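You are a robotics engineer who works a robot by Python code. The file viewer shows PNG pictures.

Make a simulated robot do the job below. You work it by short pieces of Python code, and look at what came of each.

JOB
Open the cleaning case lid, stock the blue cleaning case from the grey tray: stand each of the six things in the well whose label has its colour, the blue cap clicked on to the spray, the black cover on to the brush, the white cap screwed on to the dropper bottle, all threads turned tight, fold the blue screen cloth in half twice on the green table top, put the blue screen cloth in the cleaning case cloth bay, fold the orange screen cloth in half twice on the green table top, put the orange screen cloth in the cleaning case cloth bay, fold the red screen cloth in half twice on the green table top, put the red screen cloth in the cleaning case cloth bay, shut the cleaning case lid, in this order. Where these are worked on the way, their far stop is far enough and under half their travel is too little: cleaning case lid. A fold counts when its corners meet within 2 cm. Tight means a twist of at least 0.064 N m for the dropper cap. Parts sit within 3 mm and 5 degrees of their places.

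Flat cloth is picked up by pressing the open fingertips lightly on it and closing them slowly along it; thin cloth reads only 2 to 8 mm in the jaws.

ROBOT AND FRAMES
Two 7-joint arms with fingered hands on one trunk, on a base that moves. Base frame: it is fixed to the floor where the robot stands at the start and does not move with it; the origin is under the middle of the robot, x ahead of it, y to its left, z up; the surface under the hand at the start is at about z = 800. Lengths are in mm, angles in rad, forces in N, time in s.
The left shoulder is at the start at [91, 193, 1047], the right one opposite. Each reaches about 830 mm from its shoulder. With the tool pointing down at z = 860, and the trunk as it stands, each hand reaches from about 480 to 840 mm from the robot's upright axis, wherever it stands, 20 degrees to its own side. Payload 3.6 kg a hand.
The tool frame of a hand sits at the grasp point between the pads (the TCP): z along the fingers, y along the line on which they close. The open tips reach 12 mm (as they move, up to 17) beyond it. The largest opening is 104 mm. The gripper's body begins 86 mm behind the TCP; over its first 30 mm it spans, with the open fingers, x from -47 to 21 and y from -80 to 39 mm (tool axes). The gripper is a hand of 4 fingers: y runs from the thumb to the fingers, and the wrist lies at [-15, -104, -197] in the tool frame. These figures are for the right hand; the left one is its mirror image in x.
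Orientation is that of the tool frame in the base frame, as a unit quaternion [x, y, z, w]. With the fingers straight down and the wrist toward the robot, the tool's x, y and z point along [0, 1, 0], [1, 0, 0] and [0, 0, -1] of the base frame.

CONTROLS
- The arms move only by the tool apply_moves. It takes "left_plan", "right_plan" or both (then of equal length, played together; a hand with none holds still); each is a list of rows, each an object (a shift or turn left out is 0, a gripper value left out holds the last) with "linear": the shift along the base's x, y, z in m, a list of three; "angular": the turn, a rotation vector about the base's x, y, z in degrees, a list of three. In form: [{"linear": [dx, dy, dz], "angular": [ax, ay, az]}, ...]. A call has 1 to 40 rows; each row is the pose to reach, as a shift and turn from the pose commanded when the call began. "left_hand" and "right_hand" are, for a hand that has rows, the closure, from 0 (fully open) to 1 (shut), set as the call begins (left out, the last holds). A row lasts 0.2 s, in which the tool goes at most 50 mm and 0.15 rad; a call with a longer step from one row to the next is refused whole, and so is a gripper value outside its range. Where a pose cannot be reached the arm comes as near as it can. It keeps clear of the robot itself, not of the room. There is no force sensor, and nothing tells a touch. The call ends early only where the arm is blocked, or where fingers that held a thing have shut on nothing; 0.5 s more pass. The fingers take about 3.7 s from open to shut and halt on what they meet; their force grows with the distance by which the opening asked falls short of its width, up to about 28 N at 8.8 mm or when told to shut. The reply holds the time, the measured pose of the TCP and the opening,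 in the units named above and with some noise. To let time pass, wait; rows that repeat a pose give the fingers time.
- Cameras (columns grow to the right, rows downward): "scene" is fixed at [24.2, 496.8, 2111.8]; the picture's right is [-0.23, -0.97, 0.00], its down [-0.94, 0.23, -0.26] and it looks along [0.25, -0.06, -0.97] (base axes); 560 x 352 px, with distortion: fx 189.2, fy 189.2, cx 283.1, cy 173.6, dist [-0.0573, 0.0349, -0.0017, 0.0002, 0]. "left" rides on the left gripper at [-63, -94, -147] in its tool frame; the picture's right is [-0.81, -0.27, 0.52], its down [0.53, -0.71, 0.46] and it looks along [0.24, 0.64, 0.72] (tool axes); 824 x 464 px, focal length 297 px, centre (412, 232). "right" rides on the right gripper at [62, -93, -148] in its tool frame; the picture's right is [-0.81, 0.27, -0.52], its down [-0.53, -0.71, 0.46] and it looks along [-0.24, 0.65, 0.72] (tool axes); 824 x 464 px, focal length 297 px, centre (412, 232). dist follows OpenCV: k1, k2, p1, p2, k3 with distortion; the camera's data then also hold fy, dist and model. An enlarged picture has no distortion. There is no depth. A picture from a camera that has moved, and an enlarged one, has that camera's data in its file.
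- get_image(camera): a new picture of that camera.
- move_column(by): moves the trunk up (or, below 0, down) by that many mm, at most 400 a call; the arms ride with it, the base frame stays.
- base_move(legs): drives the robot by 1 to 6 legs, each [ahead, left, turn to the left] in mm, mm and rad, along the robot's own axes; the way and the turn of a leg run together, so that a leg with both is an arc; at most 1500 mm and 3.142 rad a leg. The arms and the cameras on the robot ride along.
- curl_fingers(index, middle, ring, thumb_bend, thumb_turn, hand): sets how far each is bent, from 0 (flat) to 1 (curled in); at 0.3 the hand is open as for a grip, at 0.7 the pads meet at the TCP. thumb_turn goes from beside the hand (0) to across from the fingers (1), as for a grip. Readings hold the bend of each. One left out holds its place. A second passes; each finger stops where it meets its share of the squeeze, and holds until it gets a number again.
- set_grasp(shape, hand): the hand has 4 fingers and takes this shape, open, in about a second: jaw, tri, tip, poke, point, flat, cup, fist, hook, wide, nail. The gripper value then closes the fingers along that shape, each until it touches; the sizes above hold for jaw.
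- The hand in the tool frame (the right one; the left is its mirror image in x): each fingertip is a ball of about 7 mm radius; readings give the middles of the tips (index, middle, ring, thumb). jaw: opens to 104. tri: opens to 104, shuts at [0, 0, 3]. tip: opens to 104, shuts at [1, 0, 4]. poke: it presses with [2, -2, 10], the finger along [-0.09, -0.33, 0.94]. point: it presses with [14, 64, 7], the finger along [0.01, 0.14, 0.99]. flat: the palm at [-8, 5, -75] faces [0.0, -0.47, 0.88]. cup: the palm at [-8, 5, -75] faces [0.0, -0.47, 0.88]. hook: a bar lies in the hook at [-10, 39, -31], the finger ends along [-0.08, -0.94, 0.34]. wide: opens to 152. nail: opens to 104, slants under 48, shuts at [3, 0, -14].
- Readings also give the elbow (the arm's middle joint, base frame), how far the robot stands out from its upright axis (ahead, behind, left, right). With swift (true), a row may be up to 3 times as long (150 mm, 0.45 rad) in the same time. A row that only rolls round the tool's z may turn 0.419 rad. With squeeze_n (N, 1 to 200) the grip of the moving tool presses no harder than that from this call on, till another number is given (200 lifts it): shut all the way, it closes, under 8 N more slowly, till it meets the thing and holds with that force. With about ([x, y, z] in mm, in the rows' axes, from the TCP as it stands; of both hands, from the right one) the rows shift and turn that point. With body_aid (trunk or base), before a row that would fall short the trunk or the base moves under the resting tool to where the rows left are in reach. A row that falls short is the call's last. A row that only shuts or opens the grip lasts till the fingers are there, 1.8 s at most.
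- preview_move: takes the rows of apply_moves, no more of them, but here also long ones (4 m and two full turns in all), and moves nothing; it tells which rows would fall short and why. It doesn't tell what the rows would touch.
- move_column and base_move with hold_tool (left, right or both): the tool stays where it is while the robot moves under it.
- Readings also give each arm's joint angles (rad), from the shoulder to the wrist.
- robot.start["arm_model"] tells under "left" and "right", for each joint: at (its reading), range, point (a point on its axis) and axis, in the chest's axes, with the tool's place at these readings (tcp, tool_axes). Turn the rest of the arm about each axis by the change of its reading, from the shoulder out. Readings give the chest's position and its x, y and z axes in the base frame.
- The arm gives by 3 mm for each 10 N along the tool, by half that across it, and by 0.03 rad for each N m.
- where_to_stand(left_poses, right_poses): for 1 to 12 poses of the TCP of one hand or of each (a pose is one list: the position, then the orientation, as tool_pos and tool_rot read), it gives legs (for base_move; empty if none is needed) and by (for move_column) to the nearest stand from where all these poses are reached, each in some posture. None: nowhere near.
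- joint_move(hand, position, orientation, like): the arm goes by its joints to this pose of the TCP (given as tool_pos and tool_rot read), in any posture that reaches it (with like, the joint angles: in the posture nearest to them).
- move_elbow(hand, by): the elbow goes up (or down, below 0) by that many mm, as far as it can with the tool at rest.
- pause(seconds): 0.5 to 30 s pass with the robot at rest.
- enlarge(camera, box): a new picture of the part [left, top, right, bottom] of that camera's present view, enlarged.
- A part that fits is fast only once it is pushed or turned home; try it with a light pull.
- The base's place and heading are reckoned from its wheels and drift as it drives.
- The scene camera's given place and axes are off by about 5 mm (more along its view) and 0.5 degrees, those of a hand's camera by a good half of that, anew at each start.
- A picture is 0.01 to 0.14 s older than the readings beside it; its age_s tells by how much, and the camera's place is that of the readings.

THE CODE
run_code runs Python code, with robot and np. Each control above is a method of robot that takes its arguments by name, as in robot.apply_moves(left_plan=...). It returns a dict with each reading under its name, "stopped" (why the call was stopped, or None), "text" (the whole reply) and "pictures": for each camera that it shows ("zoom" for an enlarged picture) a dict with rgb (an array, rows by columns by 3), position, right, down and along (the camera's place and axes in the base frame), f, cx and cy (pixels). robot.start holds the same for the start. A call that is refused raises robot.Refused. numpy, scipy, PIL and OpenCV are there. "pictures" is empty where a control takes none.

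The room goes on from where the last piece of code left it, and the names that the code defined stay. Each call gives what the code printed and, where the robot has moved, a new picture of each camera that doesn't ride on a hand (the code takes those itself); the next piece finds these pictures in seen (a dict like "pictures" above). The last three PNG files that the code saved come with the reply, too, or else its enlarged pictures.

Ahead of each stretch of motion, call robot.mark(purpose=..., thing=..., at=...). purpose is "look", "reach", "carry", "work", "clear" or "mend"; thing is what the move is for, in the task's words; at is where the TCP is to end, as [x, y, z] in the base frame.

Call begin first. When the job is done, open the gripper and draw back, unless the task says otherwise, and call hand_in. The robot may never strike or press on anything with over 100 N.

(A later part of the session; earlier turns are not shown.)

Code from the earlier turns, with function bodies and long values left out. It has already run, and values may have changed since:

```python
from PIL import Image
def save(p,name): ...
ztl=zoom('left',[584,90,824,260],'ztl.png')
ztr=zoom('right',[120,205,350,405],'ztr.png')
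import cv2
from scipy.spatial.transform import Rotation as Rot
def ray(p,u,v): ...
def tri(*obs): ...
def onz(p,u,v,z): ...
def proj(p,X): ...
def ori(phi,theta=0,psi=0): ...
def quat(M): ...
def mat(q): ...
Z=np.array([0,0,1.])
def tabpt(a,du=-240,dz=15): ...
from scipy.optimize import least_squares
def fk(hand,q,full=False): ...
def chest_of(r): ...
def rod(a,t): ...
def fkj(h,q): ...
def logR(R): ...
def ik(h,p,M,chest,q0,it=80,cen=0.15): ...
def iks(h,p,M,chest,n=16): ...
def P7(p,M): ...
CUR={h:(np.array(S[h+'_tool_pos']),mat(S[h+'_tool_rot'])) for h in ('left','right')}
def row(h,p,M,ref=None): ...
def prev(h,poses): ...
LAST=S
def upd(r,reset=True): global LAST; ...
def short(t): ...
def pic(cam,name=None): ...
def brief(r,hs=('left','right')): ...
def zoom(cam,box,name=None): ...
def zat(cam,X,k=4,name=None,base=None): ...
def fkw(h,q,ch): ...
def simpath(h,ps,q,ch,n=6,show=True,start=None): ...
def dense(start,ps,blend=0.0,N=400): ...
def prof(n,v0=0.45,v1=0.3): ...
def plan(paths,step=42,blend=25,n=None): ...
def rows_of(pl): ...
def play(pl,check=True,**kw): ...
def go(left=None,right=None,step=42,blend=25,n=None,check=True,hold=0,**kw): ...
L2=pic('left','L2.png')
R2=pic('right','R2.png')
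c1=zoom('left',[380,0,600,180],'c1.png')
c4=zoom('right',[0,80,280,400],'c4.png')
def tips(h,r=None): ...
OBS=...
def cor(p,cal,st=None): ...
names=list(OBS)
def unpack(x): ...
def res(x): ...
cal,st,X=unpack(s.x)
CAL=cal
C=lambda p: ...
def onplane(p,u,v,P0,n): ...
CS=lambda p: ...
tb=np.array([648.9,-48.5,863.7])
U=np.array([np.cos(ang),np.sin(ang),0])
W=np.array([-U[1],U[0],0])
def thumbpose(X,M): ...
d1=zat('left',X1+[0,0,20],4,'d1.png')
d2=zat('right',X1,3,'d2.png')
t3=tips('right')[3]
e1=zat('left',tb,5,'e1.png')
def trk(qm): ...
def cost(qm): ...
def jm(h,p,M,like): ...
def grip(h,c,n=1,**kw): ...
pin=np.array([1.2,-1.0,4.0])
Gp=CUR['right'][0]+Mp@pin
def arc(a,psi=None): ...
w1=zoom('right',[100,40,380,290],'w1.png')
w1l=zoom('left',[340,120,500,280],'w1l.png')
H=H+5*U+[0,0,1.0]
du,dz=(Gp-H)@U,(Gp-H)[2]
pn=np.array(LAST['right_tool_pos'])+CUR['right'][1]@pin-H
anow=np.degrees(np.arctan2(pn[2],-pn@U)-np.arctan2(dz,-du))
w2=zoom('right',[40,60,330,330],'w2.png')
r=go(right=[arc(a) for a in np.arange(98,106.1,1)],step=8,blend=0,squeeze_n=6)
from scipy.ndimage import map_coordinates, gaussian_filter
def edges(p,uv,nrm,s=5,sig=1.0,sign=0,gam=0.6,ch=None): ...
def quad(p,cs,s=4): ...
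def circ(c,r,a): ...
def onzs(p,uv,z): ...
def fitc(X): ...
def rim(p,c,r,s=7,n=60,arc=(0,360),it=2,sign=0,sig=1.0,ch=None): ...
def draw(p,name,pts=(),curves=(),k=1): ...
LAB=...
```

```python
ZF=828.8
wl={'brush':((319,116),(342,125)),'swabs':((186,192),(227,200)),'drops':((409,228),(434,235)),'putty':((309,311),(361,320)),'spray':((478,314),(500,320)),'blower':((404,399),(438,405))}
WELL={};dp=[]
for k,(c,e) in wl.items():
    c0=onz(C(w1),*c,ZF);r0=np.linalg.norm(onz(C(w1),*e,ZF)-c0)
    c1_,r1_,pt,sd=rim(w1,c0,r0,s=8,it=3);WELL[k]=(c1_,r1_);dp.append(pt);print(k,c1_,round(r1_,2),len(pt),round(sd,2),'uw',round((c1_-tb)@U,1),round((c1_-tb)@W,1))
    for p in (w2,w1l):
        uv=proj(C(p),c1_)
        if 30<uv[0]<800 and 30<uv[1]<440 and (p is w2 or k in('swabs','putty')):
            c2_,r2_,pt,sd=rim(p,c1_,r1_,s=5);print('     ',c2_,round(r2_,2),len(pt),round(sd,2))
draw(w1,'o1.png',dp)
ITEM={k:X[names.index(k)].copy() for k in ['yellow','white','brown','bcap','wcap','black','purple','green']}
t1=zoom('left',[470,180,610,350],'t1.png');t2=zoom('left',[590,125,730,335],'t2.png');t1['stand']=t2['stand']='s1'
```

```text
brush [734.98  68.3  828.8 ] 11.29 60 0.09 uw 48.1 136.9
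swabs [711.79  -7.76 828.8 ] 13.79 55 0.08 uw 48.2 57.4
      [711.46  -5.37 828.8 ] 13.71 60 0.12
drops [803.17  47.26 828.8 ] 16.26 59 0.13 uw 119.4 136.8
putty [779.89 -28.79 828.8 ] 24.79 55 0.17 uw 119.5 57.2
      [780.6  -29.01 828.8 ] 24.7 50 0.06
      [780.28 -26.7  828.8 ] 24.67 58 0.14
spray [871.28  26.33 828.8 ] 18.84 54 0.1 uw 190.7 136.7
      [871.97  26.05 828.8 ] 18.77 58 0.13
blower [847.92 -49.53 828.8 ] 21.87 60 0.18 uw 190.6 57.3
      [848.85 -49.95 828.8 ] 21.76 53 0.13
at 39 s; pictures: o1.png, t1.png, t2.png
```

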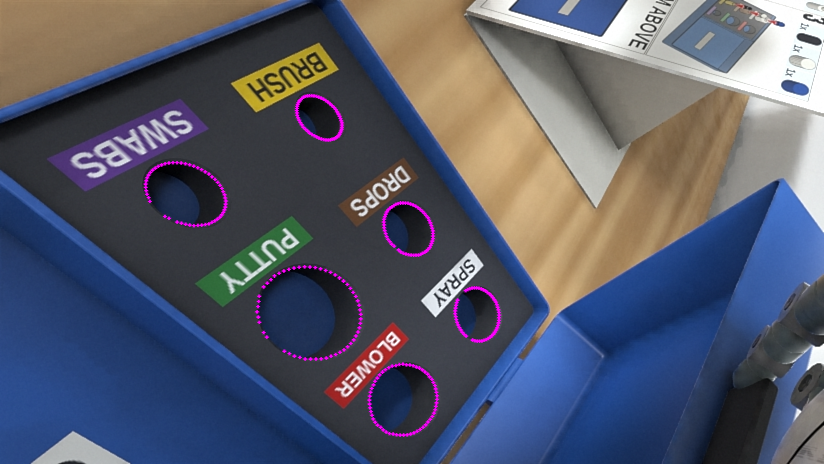

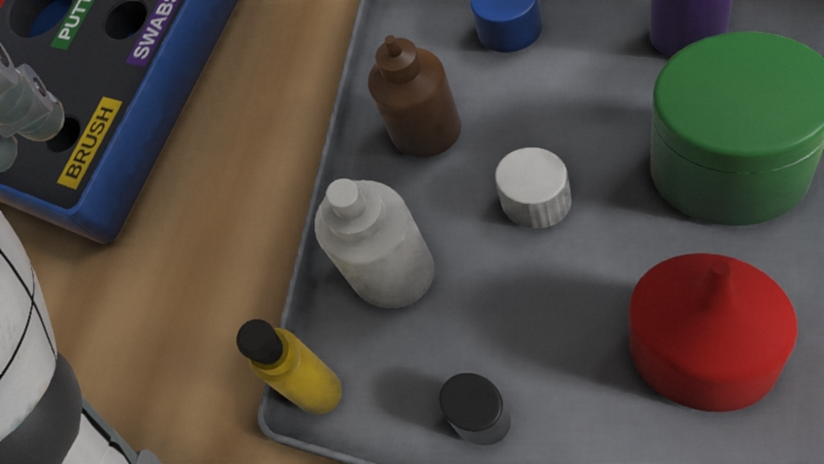

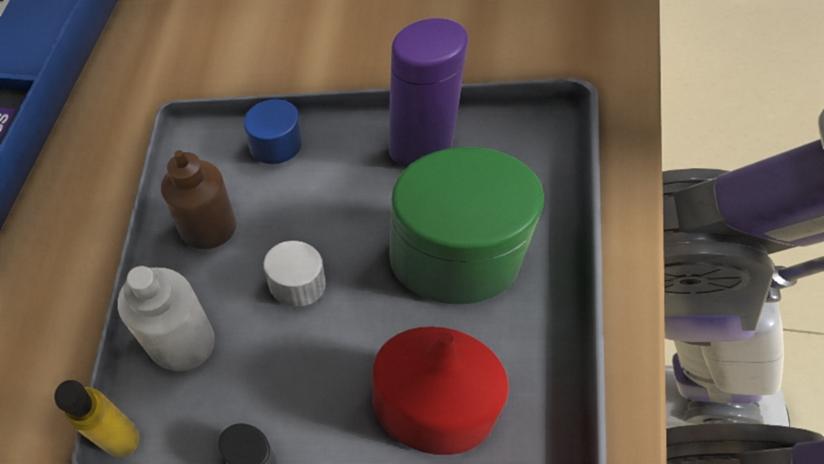

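```python
ZF=827.8
for k in WELL:
    c1_,r1_,pt,sd=rim(w1,[*WELL[k][0][:2],ZF],WELL[k][1],s=5);WELL[k]=(c1_,r1_);print(k,c1_,round(r1_,2))
def CC(p): return cor(p,CAL,st.get(p.get('stand','s1')))
def sil(pc,c,a,r,hs):
    out=[]
    for sgn in (1,-1):
        P=np.array(c)+np.outer(hs,a);v=pc['position']-np.array(c);v=v-(v@a)*a;d=np.linalg.norm(v);v/=d;w=np.cross(a,v)
        n=v*r/d+sgn*w*np.sqrt(1-(r/d)**2);uv=proj(pc,P+r*n);t=uv[-1]-uv[0];t/=np.linalg.norm(t);nn=np.array([-t[1],t[0]])
        nn*=np.sign((proj(pc,P[0]+(r+.2)*n)-uv[0])@nn);out.append((uv,np.tile(nn,(len(hs),1))))
    return out
def cylfit(views,c,r,a=(0,0,1),tilt=False,fixr=False,s=7,it=3,verbose=False,sig=1.0):
    # views: (pic,h0,h1,sides); c: point on the axis, h measured from it
    c=np.array(c,float);a=np.array(a,float)
    for i in range(it):
        O=[];D=[];PT=[]
        for vw in views:
            p,h0,h1=vw[:3];sides=vw[3] if len(vw)>3 else (0,1);pc=CC(p);pts=[]
            for j,(uv,nn) in enumerate(sil(pc,c,a,r,np.linspace(h0,h1,16))):
                if j not in sides: continue
                pt,g=edges(p,uv,nn,s if i==0 else max(3,s/2),sig);pt=pt[g>0.4];pts+=list(pt)
                for q in pt:
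                    o,d=ray(pc,*q);O.append(o);D.append(d)
            PT.append(np.array(pts))
        O=np.array(O);D=np.array(D);c0,a0,r0=c.copy(),a.copy(),r
        def un(x):
            aa=a0+([x[3],x[4],0] if tilt else [0,0,0]);return c0+[x[0],x[1],0],aa/np.linalg.norm(aa),r0+(0 if fixr else x[2])
        def f(x):
            cc,aa,rr=un(x);n=np.cross(D,aa);n/=np.linalg.norm(n,axis=1)[:,None]
            return np.r_[abs(((O-cc)*n).sum(1))-rr,0.01*x[:3],0.3*x[3:]]
        so=least_squares(f,np.zeros(5),loss='soft_l1',f_scale=0.15);c,a,r=un(so.x)
    return c,a,r,np.median(abs(so.fun[:-5])),PT
def base(k): return np.array([*ITEM[k][:2],803.])
ITEM['red']=np.array([448,157.5,893.])
FIT={}
for k,r0,vs in [('yellow',9.5,[(t1,6,45),(ztr,6,45),(ztl,6,45)]),('white',17,[(t1,6,45),(c4,6,45),(ztl,6,45)]),('brown',15,[(t1,6,40),(c4,6,40),(ztl,6,40)]),
  ('purple',14,[(t2,25,60),(ztr,6,60),(ztl,6,60)]),('green',28,[(t2,6,35),(ztr,6,35),(ztl,6,35)]),('red',24,[(t2,6,30),(ztr,6,30),(ztl,6,30)]),
  ('bcap',13,[(t2,4,20),(c4,4,20),(ztl,4,20)]),('wcap',13,[(t1,4,20),(c4,4,20),(ztl,4,20)]),('black',10,[(t1,4,22),(c4,4,22),(ztl,4,22)])]:
    c,a,r_,e,PT=cylfit(vs,base(k),r0,s=9,it=4);FIT[k]=(c,r_);print(k,c,round(r_,2),round(e,2),[len(p) for p in PT])
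aa=np.linspace(0,6.3,40)
def ov(p,name,zs=(803,),k=1):
    cv=[]
    for kk,(c,r_) in FIT.items():
        for z in zs: cv.append(proj(CC(p),circ([c[0],c[1],z],r_,aa)))
    draw(p,name,curves=cv,k=k)
ov(t2,'o1.png',(803,828));ov(c4,'o2.png',(803,828));ov(ztl,'o3.png',(803,828))
```

```text
brush [735.28  68.94 827.8 ] 11.32
swabs [712.02  -7.36 827.8 ] 13.83
drops [803.68  47.81 827.8 ] 16.31
putty [780.34 -28.42 827.8 ] 24.86
spray [872.03  26.82 827.8 ] 18.89
blower [848.57 -49.26 827.8 ] 21.93
yellow [583.03 188.59 803.  ] 10.69 0.13 [32, 32, 32]
white [557.29 131.46 803.  ] 18.1 0.12 [32, 32, 32]
brown [546.91  61.16 803.  ] 15.26 0.22 [32, 32, 32]
purple [446.2   19.96 803.  ] 12.8 0.37 [32, 32, 32]
green [437.29  84.04 803.  ] 24.06 0.26 [32, 32, 32]
red [449.53 156.56 803.  ] 20.83 0.23 [32, 32, 32]
bcap [513.     8.65 803.  ] 13.21 0.24 [32, 32, 32]
wcap [501.89  97.21 803.  ] 12.63 0.26 [32, 27, 32]
black [520.12 189.61 803.  ] 10.31 0.29 [32, 32, 32]
at 39 s; pictures: o1.png, o2.png, o3.png
```

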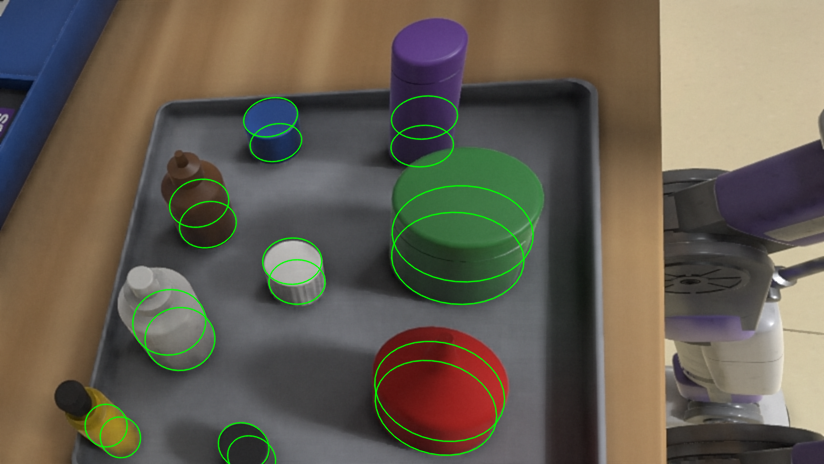

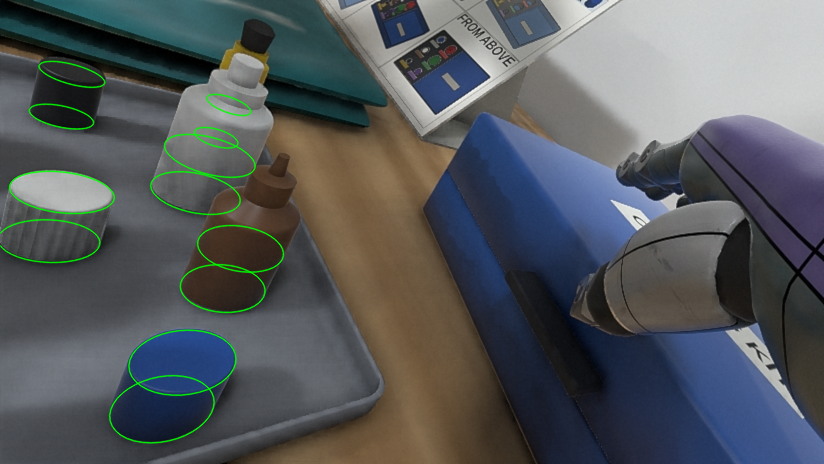

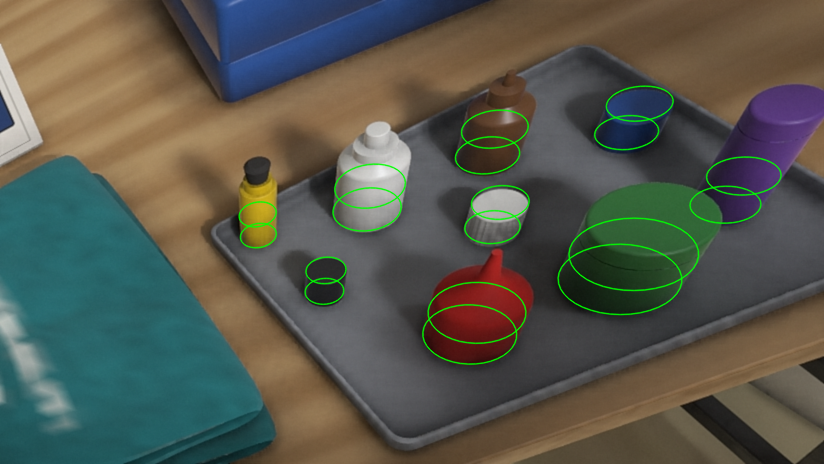

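```python
def rz(p,u,v,c):
    o,d=ray(CC(p),u,v);t=((np.array(c[:2])-o[:2])@d[:2])/(d[:2]@d[:2]);x=o+t*d;return round(float(np.hypot(*(x[:2]-c[:2]))),1),round(float(x[2]),1)
def crop(p,X,w,name=None,k=4):
    u,v=proj(CC(p),X);u0=int(np.clip(u-w,0,p['rgb'].shape[1]-2*w));v0=int(np.clip(v-w,0,p['rgb'].shape[0]-2*w))
    q=dict(p);q['rgb']=cv2.resize(p['rgb'][v0:v0+2*w,u0:u0+2*w],None,fx=k,fy=k,interpolation=cv2.INTER_CUBIC);q['f']=p['f']*k;q['cx']=(p['cx']-u0)*k;q['cy']=(p['cy']-v0)*k
    return q
def ruler(q,c,zs,r):
    im=q['rgb'].copy();pc=CC(q)
    for z in zs:
        v=pc['position']-np.array([c[0],c[1],z]);v[2]=0;v/=np.linalg.norm(v);w=np.cross(Z,v)
        a,b=proj(pc,[np.array([c[0],c[1],z])+w*r,np.array([c[0],c[1],z])-w*r])
        cv2.line(im,tuple(int(round(x)) for x in a),tuple(int(round(x)) for x in b),(0,255,0),1,cv2.LINE_AA)
        cv2.putText(im,str(z),tuple(int(x) for x in max(a,b,key=lambda t:t[0])),0,0.4,(255,255,0),1,cv2.LINE_AA)
    return im
ims=[]
for k,p,w in [('white',c4,100),('brown',c4,100),('yellow',ztl,67),('red',ztl,80)]:
    c=FIT[k][0];q=crop(p,[c[0],c[1],845],w,k=3);ims.append(cv2.resize(ruler(q,c,range(805,900,10),25),(600,600)))
Image.fromarray(np.vstack([np.hstack(ims[:2]),np.hstack(ims[2:])])).save('o1.png')
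```

```text
at 39 s; pictures: o1.png
```

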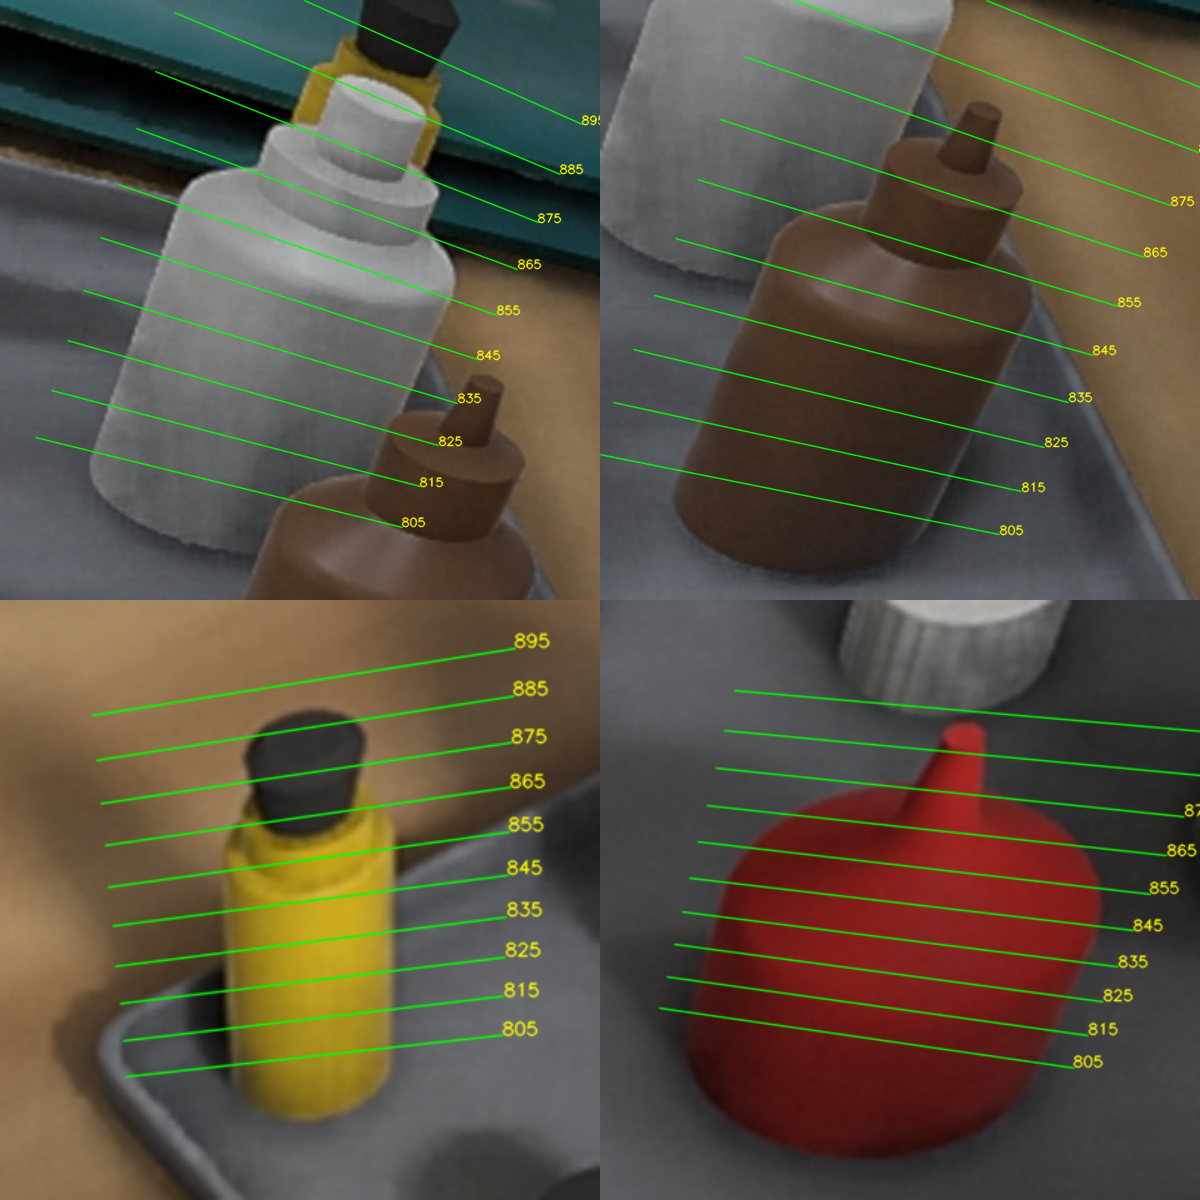

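```python
ch=chest_of(LAST);qa=[1.5,0.6,-1.2,2.0,1.0,-1.3,0.8]
JOB=[('purple','swabs',866),('green','putty',845),('red','blower',839),('yellow','brush',848),('brown','drops',840),('white','spray',847)]
for k,w,zg in JOB+[('bcap',None,818),('black',None,820),('wcap',None,818)]:
    s=k+': '
    for phi in (15,30,45,60,75):
        es=[ik('right',[*FIT[k][0][:2],z],ori(phi),ch,qa) for z in (zg,zg+90)]
        s+=' %d:%s'%(phi,'/'.join('%.2f'%e[2].min() if e[1]<1 else 'X' for e in es))
    if w:
        s+='  | '+w
        for phi in (0,28,45,73):
            es=[ik('right',[*WELL[w][0][:2],z],ori(phi),ch,qa) for z in (zg,zg+90)]
            s+=' %d:%s'%(phi,'/'.join('%.2f'%e[2].min() if e[1]<1 else 'X' for e in es))
    print(s)
def campose(h,p,M):
    ref=L2 if h=='left' else R2;p0,M0=ref['tool'];T=M@M0.T
    q=dict(position=np.array(p)+T@(ref['position']-p0),f=297.,cx=412.,cy=232.,cam=h,rgb=ref['rgb'])
    for k in('right','down','along'):q[k]=T@ref[k]
    return q
for p,M in [((715,300,965),ori(-55)),((715,300,965),ori(-50,10)),((700,290,960),ori(-50,15)),((700,290,950),ori(-45,15))]:
    q=campose('left',p,M);print(q['position'],proj(q,[WELL[w][0] for w in WELL]).round().tolist(),proj(q,[WELL['spray'][0]+[0,0,70],FIT['purple'][0],FIT['yellow'][0]]).round().tolist(),short(prev('left',[(p,M)])))
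```

```text
purple:  15:0.00/X 30:X/X 45:X/X 60:0.01/X 75:0.07/X  | swabs 0:0.57/0.53 28:0.77/0.69 45:0.84/0.76 73:0.89/0.84
green:  15:0.03/0.08 30:0.16/0.03 45:0.14/0.01 60:0.16/0.03 75:0.21/0.08  | putty 0:0.74/0.64 28:0.83/0.86 45:0.83/0.88 73:0.73/0.79
red:  15:0.10/0.20 30:0.28/0.29 45:0.38/0.26 60:0.39/0.27 75:0.43/0.31  | blower 0:0.64/0.71 28:0.69/0.75 45:0.65/0.72 73:X/0.20
yellow:  15:0.34/0.32 30:0.41/0.41 45:0.47/0.47 60:0.50/0.51 75:0.51/0.52  | brush 0:0.56/0.55 28:0.66/0.70 45:0.68/0.72 73:0.64/0.68
brown:  15:0.37/0.25 30:0.35/0.23 45:0.37/0.25 60:0.42/0.30 75:0.49/0.38  | drops 0:0.49/0.55 28:0.58/0.63 45:0.58/0.63 73:0.43/0.52
white:  15:0.38/0.44 30:0.54/0.45 45:0.55/0.45 60:0.59/0.49 75:0.66/0.56  | spray 0:0.33/0.42 28:0.39/0.48 45:X/0.42 73:X/X
bcap:  15:0.21/0.05 30:0.20/0.04 45:0.22/0.07 60:0.27/0.12 75:0.35/0.20
black:  15:0.32/0.26 30:0.40/0.36 45:0.47/0.44 60:0.51/0.50 75:0.53/0.53
wcap:  15:0.26/0.27 30:0.37/0.23 45:0.37/0.23 60:0.40/0.26 75:0.46/0.32
[ 609.45  340.17 1112.26] [[497.0, 148.0], [521.0, 100.0], [452.0, 145.0], [475.0, 103.0], [416.0, 143.0], [439.0, 105.0]] [[391.0, 111.0], [844.0, 59.0], [654.0, 238.0]] OK
[ 590.82  349.32 1093.8 ] [[529.0, 171.0], [559.0, 127.0], [485.0, 168.0], [513.0, 129.0], [451.0, 165.0], [477.0, 130.0]] [[429.0, 132.0], [952.0, 89.0], [698.0, 275.0]] OK
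[ 568.89  347.58 1078.06] [[523.0, 189.0], [554.0, 147.0], [482.0, 186.0], [511.0, 148.0], [450.0, 183.0], [477.0, 150.0]] [[428.0, 151.0], [947.0, 107.0], [688.0, 294.0]] OK
[ 564.37  335.93 1068.06] [[536.0, 180.0], [573.0, 135.0], [494.0, 175.0], [527.0, 136.0], [462.0, 170.0], [492.0, 137.0]] [[439.0, 136.0], [1044.0, 103.0], [703.0, 301.0]] OK
at 39 s; pictures: scene
```

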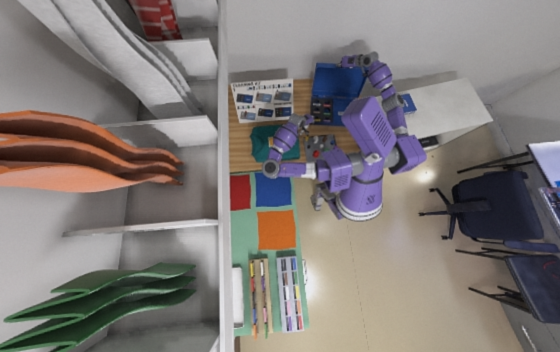

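```python
robot.mark(purpose='clear',thing='cleaning case lid',at=[880,-120,1125])
p,M=CUR['right']
pl={'right':[(p,M),(p,M)]+plan({'right':[(p-65*U+[0,0,48],M)]},step=30)['right']}
r=play(pl,right_hand=0.0,squeeze_n=12)
r=upd(robot.set_grasp(shape='tri',hand='right'),False);print(r['right_fingertips'],r['right_opening'])
pu=FIT['purple'][0]
robot.mark(purpose='reach',thing='purple swabs tube',at=[pu[0],pu[1],866])
print(prev('right',[((620,-30,1010),ori(75)),((pu[0]+8,pu[1],915),ori(80)),((pu[0],pu[1],866),ori(80)),((pu[0]+25,pu[1]-5,900),ori(80)),((600,-20,930),ori(60)),((712,-7,925),ori(40))]))
```

```text
right at [ 882.8 -120.1 1123.8] err [-0.1   0.11 -0.61] ang [ 0.06  0.16 -0.42] open 96.7 t 42.7
[[9.7, 58.4, 3.2], [-9.2, 51.9, 3.4], [-25.1, -7.4, -54.7], [-0.6, -60.9, 0.9]] 95.4
every row is in reach
right fingertips at the last pose, as now bent (base frame): [[751.0, 37.0, 921.0], [760.0, 21.0, 920.0], [723.0, -31.0, 980.0], [666.0, -45.0, 924.0]]
at 44 s; pictures: scene
```

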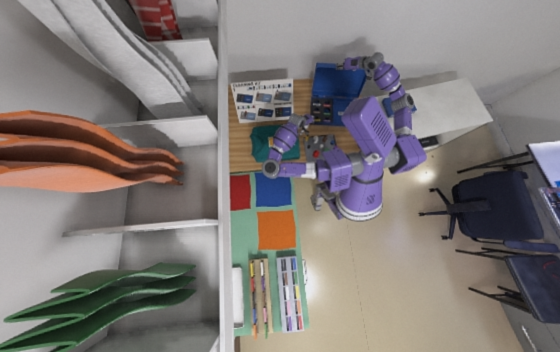

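```python
r=go(right=[((620,-30,1010),ori(75)),((pu[0]+4,pu[1],905),ori(80))],left=[((700,295,960),ori(-52,8))],blend=60,right_hand=0.5)
brief(r);print(r['right_fingertips'])
L8=pic('left','L8.png');R8=pic('right','R8.png')
h1=zat('right',[pu[0],pu[1],880],3,'h1.png')
```

```text
left at [699.6 295.  959.8] err [-0.4  0.  -0.2] ang [ 0.26 -0.07  0.05] open 103.7 t 47.4
right at [449.1  19.8 905.2] err [-1.1  -0.16  0.2 ] ang [-0.3   0.49 -0.1 ] open 51.5 t 47.4
t 47.4 stopped None
left [699.6, 295.0, 959.8] [0.943, 0.325, 0.024, 0.064] open 103.7 q [1.403, 1.206, -0.927, 1.63, 1.829, -0.99, -0.693] elbow [350.0, 476.0, 1129.0]
right [449.1, 19.8, 905.2] [0.088, 0.996, -0.003, -0.004] open 51.5 q [1.328, 0.675, -1.271, 2.468, 0.949, -1.248, 0.253] elbow [441.0, -365.0, 1031.0]
[[8.1, 32.8, 4.1], [-8.8, 33.8, 3.7], [-25.1, -7.4, -54.7], [0.3, -34.0, 3.4]]
at 47 s; pictures: scene, L8.png, R8.png, h1.png
```

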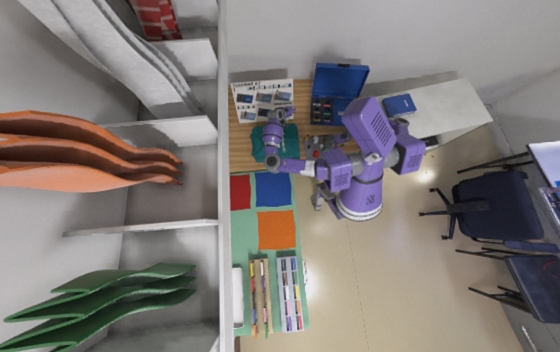

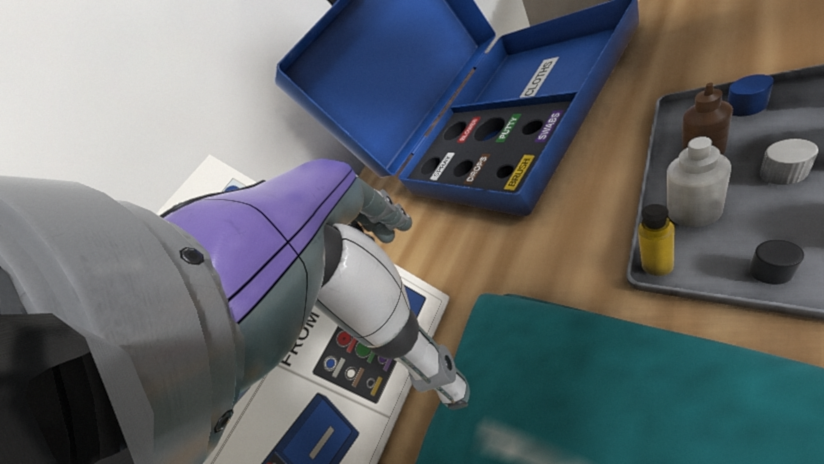

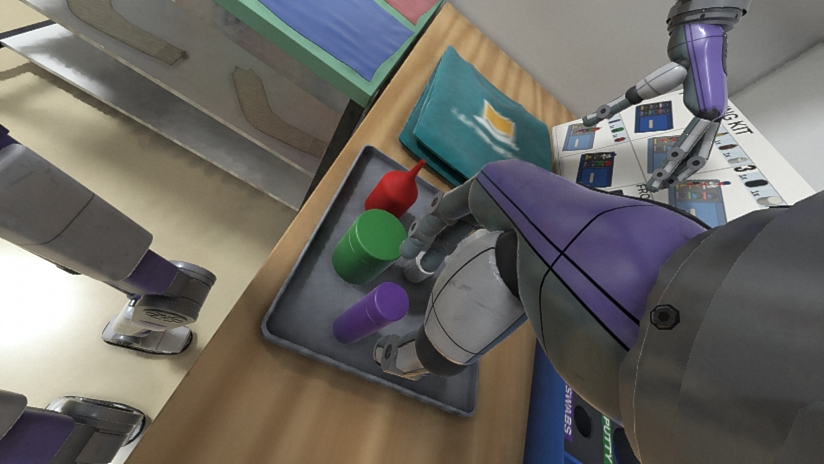

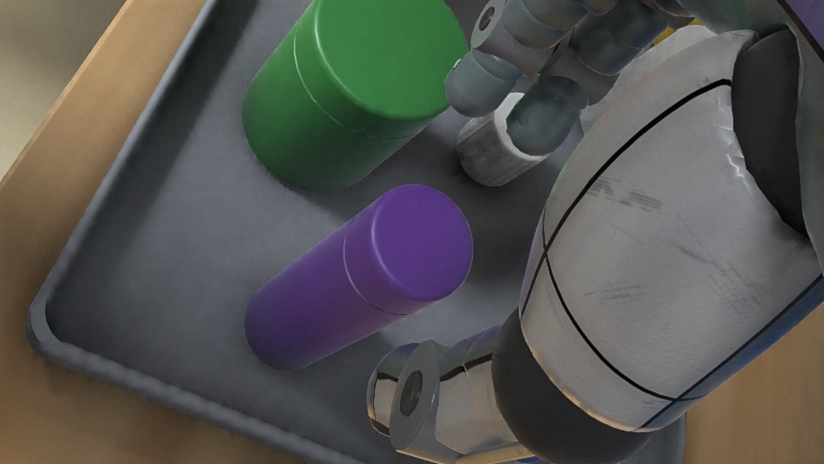

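```python
c,a,r_,e,PT=cylfit([(t2,25,60),(h1,8,60)],FIT['purple'][0],13,s=8,it=4);print(c,r_,e)
for z in (880,882,884,886):
    print(z,[rim(p,[c[0],c[1],z],13,s=6,arc=ar)[:2] for p,ar in ((h1,(10,170)),(t2,(-150,-10)))])
WV=zoom('left',[416,92,576,200],'WV.png')
WL={}
for k in WELL:
    c1_,r1_,pt,sd=rim(WV,WELL[k][0],WELL[k][1],s=10,it=3);WL[k]=c1_;print(k,c1_,c1_-WELL[k][0],round(r1_,2),round(sd,2))
for k,r0,hh in [('green',24,(8,35)),('red',21,(8,30))]:
    z=zat('right',FIT[k][0]+[0,0,30],5)
    cc,a,r_,e,PT=cylfit([(t2,*hh),(z,*hh)],FIT[k][0],r0,s=10,it=4);print(k,cc,r_,e)
```

```text
[446.49  20.61 803.  ] 12.922436662405184 0.10086041690226555
880 [(array([447.6 ,  21.73, 880.  ]), np.float64(13.578705801648763)), (array([446.16,  17.22, 880.  ]), np.float64(12.740543952876555))]
882 [(array([447.26,  21.04, 882.  ]), np.float64(13.535127374865516)), (array([446.34,  18.9 , 882.  ]), np.float64(12.629542075805126))]
884 [(array([446.42,  20.22, 884.  ]), np.float64(13.297138863588058)), (array([446.53,  20.59, 884.  ]), np.float64(12.527948657020538))]
886 [(array([445.55,  19.28, 886.  ]), np.float64(13.162484174169348)), (array([446.69,  22.29, 886.  ]), np.float64(12.434406541412619))]
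brush [735.27  71.3  827.8 ] [-0.02  2.36  0.  ] 11.23 0.09
swabs [712.12  -4.75 827.8 ] [0.1  2.61 0.  ] 13.65 0.13
drops [804.12  49.98 827.8 ] [0.44 2.17 0.  ] 16.18 0.15
putty [780.93 -26.16 827.8 ] [0.59 2.26 0.  ] 24.56 0.15
spray [872.98  28.75 827.8 ] [0.95 1.93 0.  ] 18.8 0.12
blower [849.95 -47.65 827.8 ] [1.38 1.62 0.  ] 21.56 0.19
green [437.52  83.34 803.  ] 23.787608619651262 0.10215895616207149
red [450.2  157.25 803.  ] 20.816994492426268 0.24250794989453084
at 47 s; pictures: WV.png
```

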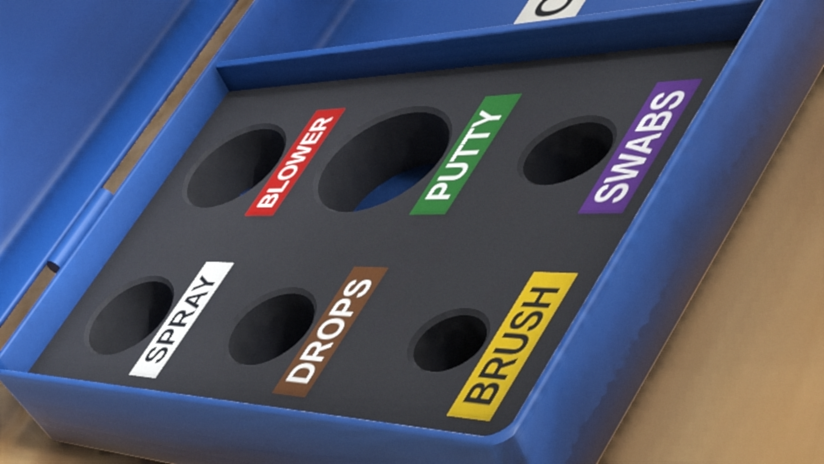

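```python
WV['stand']='s1';h1['stand']='s1'
LAB['drops']=[(w1,[(419,178),(356,228),(338,207),(404,158)])]
for k,cs in {'brush':[(447,415),(533,272),(579,273),(489,421)],'swabs':[(579,213),(658,83),(703,79),(623,213)],'putty':[(410,214),(487,97),(522,95),(445,213)],'blower':[(246,215),(318,110),(347,109),(274,215)],'spray':[(129,376),(207,262),(234,262),(157,378)],'drops':[(273,393),(354,267),(388,267),(305,396)]}.items(): LAB[k].append((WV,cs))
for k,v in LAB.items():
    qs=[quad(p,cs) for p,cs in v]
    for i in range(4): OBS[k+str(i)]=[(p,*q[i]) for (p,_),q in zip(v,qs)]
def neararc(p,c,half=70):
    d=CC(p)['position']-c;a=np.degrees(np.arctan2(d[1],d[0]));return (a-half,a+half)
def rimpts(p,c,r,arc,s=7,n=24):
    pc=CC(p);a=np.radians(np.linspace(*arc,n));uv=proj(pc,circ(c,r,a));tn=proj(pc,circ(c,r,a+.01))-uv;nn=np.c_[-tn[:,1],tn[:,0]];nn/=np.linalg.norm(nn,axis=1)[:,None]
    pt,g=edges(p,uv,nn,s);return pt[g>0.3*np.median(g)+1e-9]
WOBS={}
for k in WELL:
    c,r_=WELL[k];WOBS[k]=[(w1,rimpts(w1,c,r_,neararc(w1,c),5)),(WV,rimpts(WV,WL[k],r_,neararc(WV,c),5))]
    if k in('spray','blower','putty'): WOBS[k].append((w2,rimpts(w2,c,r_,neararc(w2,c),5)))
OBS['purple'].append((h1,421,243))
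names=list(OBS);X0=np.array([tri(*[(CC(p),u,v) for p,u,v in OBS[k]])[0] for k in names]);wn=list(WELL)
def pid(p): return (p['cam'],tuple(np.round(p['tool'][0]/15)),p['stand'])
PID=sorted({pid(p) for k in names for p,_,_ in OBS[k]})
def unpack(x):
    n=20+3*len(PID)
    return {'left':x[:6],'right':x[6:12]},{'s0':x[12:16],'s1a':x[16:20],'s1':None},dict(zip(PID,x[20:n].reshape(-1,3))),x[n],x[n+1:n+19].reshape(6,3),x[n+19:].reshape(-1,3)
def res(x):
    cal,st_,dp,zf,wv,X=unpack(x);e=[];cache={}
    def cc(p):
        if id(p) not in cache:
            q=cor(p,cal,st_[p['stand']]);q['position']=q['position']+dp[pid(p)];cache[id(p)]=q
        return cache[id(p)]
    for k,Xk in zip(names,X):
        lab=k[-1].isdigit()
        for p,u,v in OBS[k]: e+=list((proj(cc(p),Xk)-[u,v])/(0.8 if lab else 1.5))
        if lab: e.append((Xk[2]-zf-0.3)/0.3)
    for k,v in zip(wn,wv):
        for p,pt in WOBS[k]:
            Q=onzs(cc(p),pt,zf);e+=list((np.hypot(Q[:,0]-v[0],Q[:,1]-v[1])-v[2])/0.4)
    e+=list((proj(cc(c1),th_)-[397,275])/4)+list((proj(cor(d1,cal),t3)-[451,284])/3)
    return np.r_[e,x[:20]/np.array([2.5,2.5,2.5,5,5,5]*2+[8,8,8,2,8,2,2,10]),x[20:20+3*len(PID)]/0.5]
th_=np.array([608.17,-60.75,912.03])
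x0=np.r_[CAL['left'],CAL['right'],st['s0'],st['s1a'],np.zeros(3*len(PID)),828.3,np.array([[*WELL[k][0][:2],WELL[k][1]] for k in wn]).ravel(),X0.ravel()]
s=least_squares(res,x0,loss='soft_l1',max_nfev=15);cal,st,dp,ZF,wv,X=unpack(s.x)
print(cal,st,ZF,np.sqrt(np.mean(s.fun**2)));print(dp)
print(np.sqrt(np.diag(np.linalg.inv(s.jac.T@s.jac)))[:12])
for k,v in zip(wn,wv):
    lc=np.mean([X[names.index(k+str(i))] for i in range(4)],0);print(k,v,'u,w',((np.r_[v[:2],0]-tb)@U).round(1),((np.r_[v[:2],0]-tb)@W).round(1),'label w',((lc-tb)@W).round(1))
for k in names[:8]: print(k,X[names.index(k)])
```

```text
{'left': array([-3.47, -2.28, -3.77,  1.38,  5.87,  3.19]), 'right': array([ 1.09, -3.73,  3.36,  0.89, -1.37, -4.65])} {'s0': array([-3.05, -0.77, -1.73, -0.02]), 's1a': array([-0.54, -0.24, -1.4 ,  2.08]), 's1': None} 828.5297903264742 1.0885322193100495
{('left', (np.float64(22.0), np.float64(33.0), np.float64(82.0)), 's0'): array([-0.08,  0.02, -0.01]), ('left', (np.float64(34.0), np.float64(33.0), np.float64(82.0)), 's1a'): array([-0.12, -0.09,  0.06]), ('left', (np.float64(38.0), np.float64(14.0), np.float64(67.0)), 's1'): array([ 0.13,  0.16, -0.06]), ('left', (np.float64(47.0), np.float64(20.0), np.float64(64.0)), 's1'): array([ 0.02, -0.23,  0.08]), ('right', (np.float64(28.0), np.float64(1.0), np.float64(82.0)), 's0'): array([ 0.07, -0.03,  0.  ]), ('right', (np.float64(30.0), np.float64(1.0), np.float64(60.0)), 's1'): array([ 0.04, -0.02,  0.01]), ('right', (np.float64(40.0), np.float64(-4.0), np.float64(60.0)), 's1'): array([-0.1 ,  0.02, -0.1 ]), ('right', (np.float64(40.0), np.float64(1.0), np.float64(82.0)), 's1a'): array([ 0.11,  0.07, -0.12]), ('right', (np.float64(53.0), np.float64(-6.0), np.float64(72.0)), 's1'): array([ 0.05, -0.04,  0.12]), ('right', (np.float64(61.0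), np.float64(-9.0), np.float64(72.0)), 's1'): array([-0.06,  0.1 ,  0.06])}
[1.29 1.15 0.99 1.79 1.83 1.78 1.1  1.32 1.03 2.62 2.29 2.08]
brush [735.6   69.4   11.96] u,w 48.3 138.1 label w 138.0
swabs [712.48  -6.77  14.56] u,w 48.6 58.5 label w 58.3
drops [804.27  48.34  17.06] u,w 120.2 138.1 label w 137.9
putty [780.9  -27.82  25.49] u,w 120.1 58.5 label w 58.3
spray [872.36  27.63  19.77] u,w 191.3 138.3 label w 138.2
blower [849.52 -48.82  22.64] u,w 191.9 58.5 label w 58.3
yellow [582.67 187.43 881.97]
white [556.78 131.01 885.46]
brown [546.54  61.24 879.78]
bcap [512.2    8.42 829.27]
wcap [501.15  97.6  828.85]
black [519.24 189.22 830.97]
purple [446.77  20.59 885.84]
green [436.8   84.21 862.42]
at 47 s; pictures: none, as the robot has not moved
```

```python
CAL=cal
WELL={k:(np.array([v[0],v[1],ZF]),v[2]) for k,v in zip(wn,wv)}
RAD={'yellow':10.5,'white':18.,'brown':15.5,'purple':13.,'green':24.,'red':21.,'bcap':13.2,'wcap':12.6,'black':10.3}
TOP={k:X[names.index(k)] for k in names[:8]}
c,a,r_,e,PT=cylfit([(t2,25,60),(h1,8,60)],FIT['purple'][0],13,s=8,it=4);print(c,r_,e)
pu=c;FIT['purple']=(c,13)
def offs(r): return np.array([-0.2,((r+7)-np.sqrt((r+7)**2-8.5**2))/2,0])
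Mg=ori(80);pg=np.array([pu[0],pu[1],868])-Mg@offs(13)
bias=np.array(LAST['right_tool_pos'])-CUR['right'][0];print(bias)
r=go(right=[(pg-[-0.7,0,0]+[0,0,18],Mg),(pg-[-0.7,0,0],Mg)],step=16,blend=5,right_hand=0.6)
r=grip('right',1.0,squeeze_n=12)
h2=zat('right',[pu[0],pu[1],850],3,'h2.png')
c,a,r_,e,PT=cylfit([(h2,6,45)],pu,13,s=8,it=4,fixr=True,tilt=True);print(c,a,e)
```

```text
[446.55  20.64 803.  ] 12.849637367521982 0.10816147616940874
[-1.1  -0.16  0.2 ]
right at [447.1  19.9 867.3] err [ 0.21  0.16 -0.7 ] ang [-0.3   0.49 -0.21] open 43.2 t 48.5
right open 18.2 tips [[8.3, 15.1, 4.3], [-7.7, 13.7, 3.8], [-25.4, -7.5, -58.1], [0.1, -19.2, 3.4]] pos [446.9, 20.1, 867.7] t 50.6 
[446.45  21.74 803.  ] [-0.02 -0.06  1.  ] 0.09334716941297483
at 51 s; pictures: scene, h2.png
```

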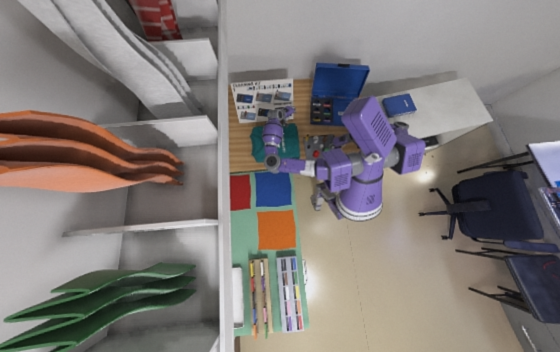

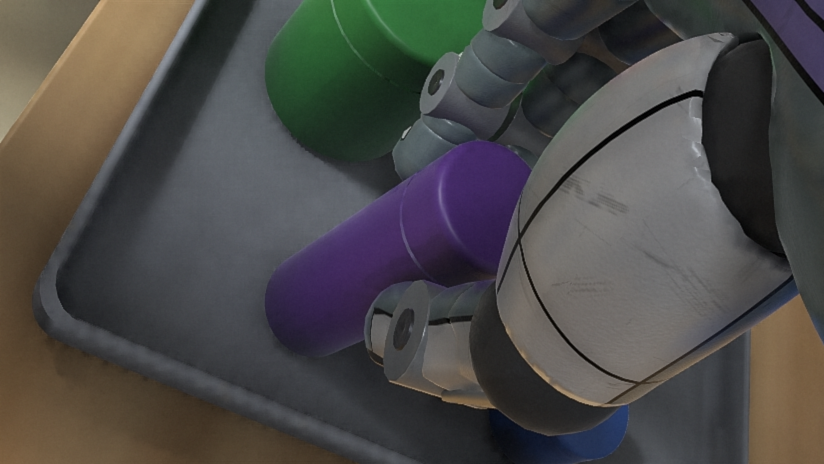

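```python
HOLD={}
def hold_set(k,bottom,axis=(0,0,1)):
    p,M=np.array(LAST['right_tool_pos']),mat(LAST['right_tool_rot'])
    HOLD.update(k=k,b=M.T@(np.array(bottom)-p),a=M.T@np.array(axis,float))
def held():
    p,M=np.array(LAST['right_tool_pos']),mat(LAST['right_tool_rot']);return p+M@HOLD['b'],M@HOLD['a']
def pose_for(bottom,phi):
    M=ori(phi);a=M@HOLD['a'];v=np.cross(a,Z);s=np.linalg.norm(v)
    if s>1e-9: M=Rot.from_rotvec(v/s*np.arcsin(s)).as_matrix()@M
    return np.array(bottom,float)-M@HOLD['b'],M
hold_set('purple',[c[0],c[1],804.5],a/2+np.array([0,0,.5]))
wc=WELL['swabs'][0]
robot.mark(purpose='carry',thing='purple swabs tube',at=[wc[0],wc[1],868])
r=go(right=[pose_for([452,19,825],80),pose_for([500,-5,860],72),pose_for([wc[0]-8,wc[1],860],38),pose_for([wc[0],wc[1],838],35)],blend=14,step=36)
print(r['right_fingertips'])
b,a=held()
o1=zat('left',b+[0,0,25],6,'o1.png');o2=zat('right',b+[0,0,22],3.5,'o2.png')
```

```text
right at [713.6  -7.2 900.9] err [ 0.02  0.19 -0.31] ang [-0.17  0.31  0.08] open 19.8 t 53.2
[[9.0, 14.6, 2.4], [-8.3, 12.9, 2.4], [-24.8, -4.3, -65.8], [0.2, -19.1, 2.9]]
at 53 s; pictures: scene, o1.png, o2.png
```

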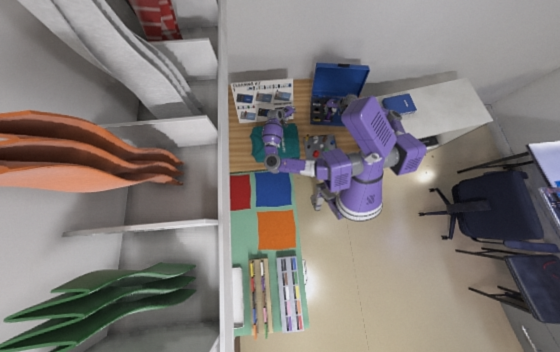

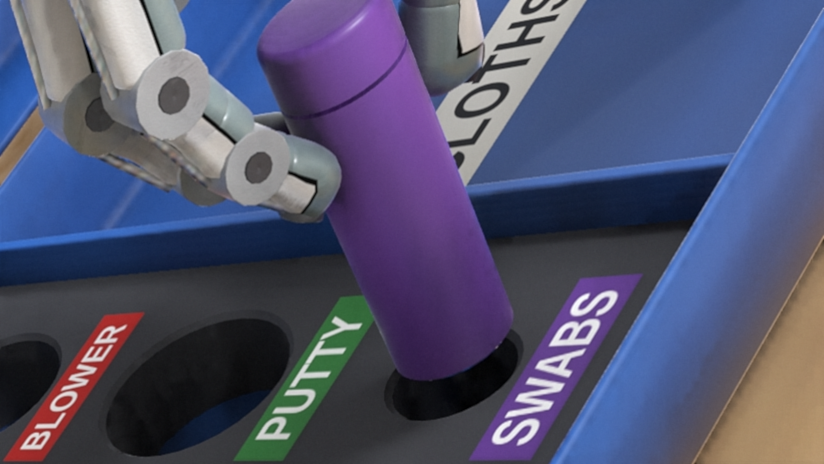

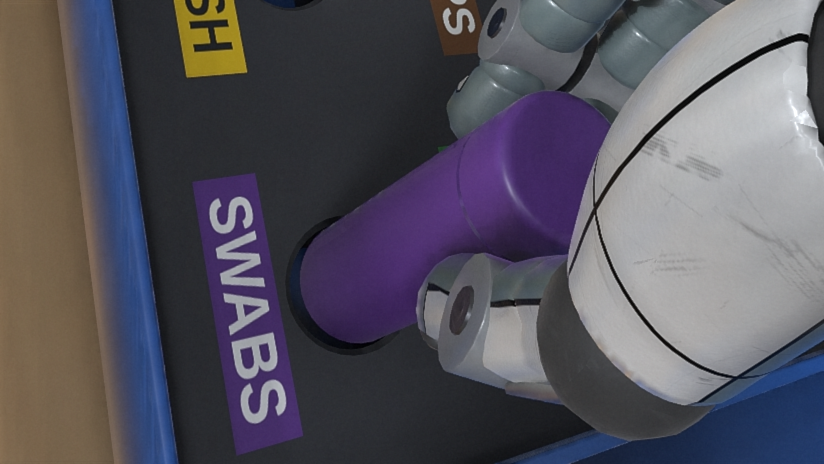

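```python
LB={k:np.array([X[names.index(k+str(i))] for i in range(4)]) for k in LAB}
def reg(p,keys=None,verbose=True):
    pc=CC(p);hh,ww=p['rgb'].shape[:2];sh=np.zeros(2)
    for it,s_ in enumerate((9,4)):
        A=[];B=[]
        for k,Q in LB.items():
            if keys and k not in keys: continue
            for i in range(4):
                P=Q[i]+(Q[(i+1)%4]-Q[i])*np.linspace(.12,.88,14 if i%2==0 else 8)[:,None];uv=proj(pc,P)+sh
                d=uv[-1]-uv[0];d/=np.linalg.norm(d);n=np.array([-d[1],d[0]]);cen=proj(pc,Q.mean(0))+sh;n*=np.sign((cen-uv[0])@n)
                pt,g=edges(p,uv,np.tile(n,(len(uv),1)),s_,sign=1)
                im=gaussian_filter(p['rgb'].astype(float),(1,1,0))
                for q,u0,gg in zip(pt,uv,g):
                    o=q-3*n
                    if gg>3 and 0<o[0]<ww-1 and 0<o[1]<hh-1:
                        col=im[int(o[1]),int(o[0])]
                        if col.max()<95 and col.max()-col.min()<25: A.append(n);B.append((q-u0)@n)
        A=np.array(A);B=np.array(B)
        so=least_squares(lambda x:np.r_[A@x-B,0.01*x],[0,0],loss='cauchy',f_scale=0.7);sh=sh+so.x
    if verbose: print('reg',p['cam'],sh,len(B),'res',round(np.median(abs(so.fun)),2))
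    q=dict(p);q['cx']=p['cx']+sh[0];q['cy']=p['cy']+sh[1];return q
def foot(p,b,a,r,s=8):
    # height of the bottom edge along the axis, from the near arc
    pc=CC(p);v=pc['position']-b;v-=(v@a)*a;v/=np.linalg.norm(v);w=np.cross(a,v);t=np.radians(np.linspace(-45,45,15))
    P=b+r*(np.outer(np.cos(t),v)+np.outer(np.sin(t),w));uv=proj(pc,P);d=proj(pc,P+a)-uv;m=np.linalg.norm(d,axis=1);n=d/m[:,None]
    pt,g=edges(p,uv,n,s);h=((pt-uv)*n).sum(1)/m;return np.median(h[g>0.3])
def meas(vl,vr,hl,hr,r,name='m',sl=(0,1),sr=(0,1),s=12,keys=None):
    ql,qr=reg(vl,keys),reg(vr,keys);b,a=held()
    c,a,r_,e,PT=cylfit([(ql,*hl,sl),(qr,*hr,sr)],b,r,a,tilt=True,s=s,it=4)
    hs=[foot(q,c,a,r_-0.3,14) for q in (ql,qr)]
    print('foot',c,'axis',(a[:2]*57.3).round(1),'r',round(r_,2),'res',round(e,2),'dh',np.round(hs,1))
    v=np.cross(a,[1,0,0]);v/=np.linalg.norm(v);w=np.cross(a,v);cr=c+r_*(np.outer(np.cos(aa),v)+np.outer(np.sin(aa),w))
    for q,pt,n in ((ql,PT[0],'l'),(qr,PT[1],'r')):
        draw(q,name+n+'.png',[pt],[proj(CC(q),cr)]+[proj(CC(q),circ(*WELL[k],aa)) for k in WELL])
    return c,a,hs
c,a,hs=meas(o1,o2,(4,42),(4,30),13);print('well',wc)
```

```text
reg left [-0.32  0.63] 91 res 0.2
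reg right [ 3.12 -3.69] 84 res 0.46
foot [709.5   -6.68 837.69] axis [ 2.3 -0.6] r 13.02 res 0.06 dh [-0.3 -0.2]
well [712.48  -6.77 828.53]
at 53 s; pictures: ml.png, mr.png
```

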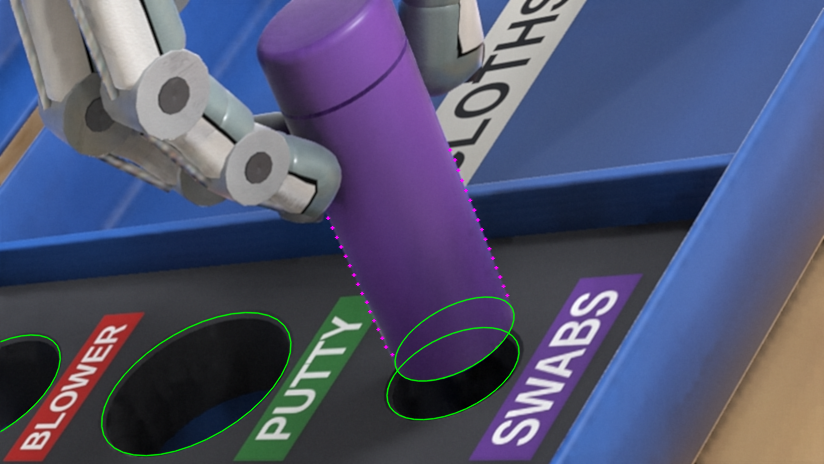

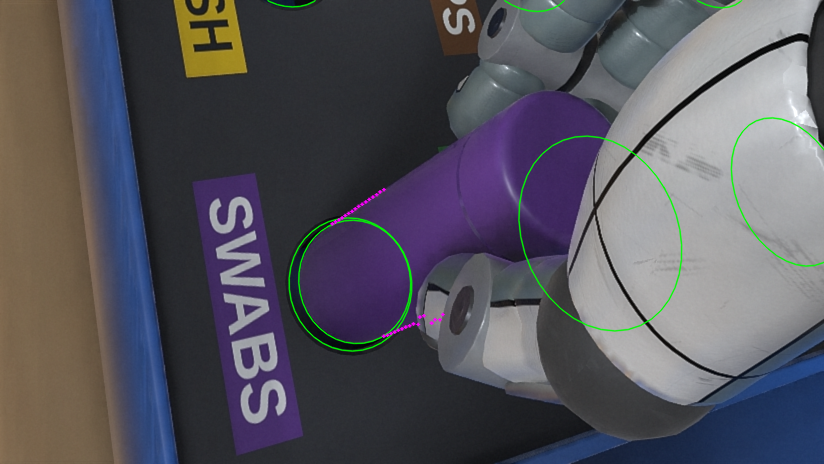

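```python
def floor_z(p,k,r):
    pc=CC(p);c0=WELL[k][0];d=c0-pc['position'];a0=np.arctan2(d[1],d[0]);an=a0+np.radians(np.linspace(-30,30,11));zs=np.arange(795,815,.25)
    im=gaussian_filter(p['rgb'].astype(float),(1,1,0));bl=im[...,2]-im[...,0]
    pr=np.array([map_coordinates(bl,(proj(pc,circ([c0[0],c0[1],z],r,an))-.5).T[::-1],order=1).mean() for z in zs])
    return zs[np.argmin(np.gradient(gaussian_filter(pr,2)))]
print([floor_z(w1,k,WELL[k][1]-1.1) for k in WELL],[floor_z(w2,k,WELL[k][1]-1.1) for k in ('putty','blower','spray')])
hold_set('purple',c+a*np.mean(hs),a)
```

```text
[np.float64(803.75), np.float64(803.5), np.float64(803.5), np.float64(803.75), np.float64(803.5), np.float64(803.75)] [np.float64(803.25), np.float64(803.25), np.float64(803.0)]
at 53 s; pictures: none, as the robot has not moved
```

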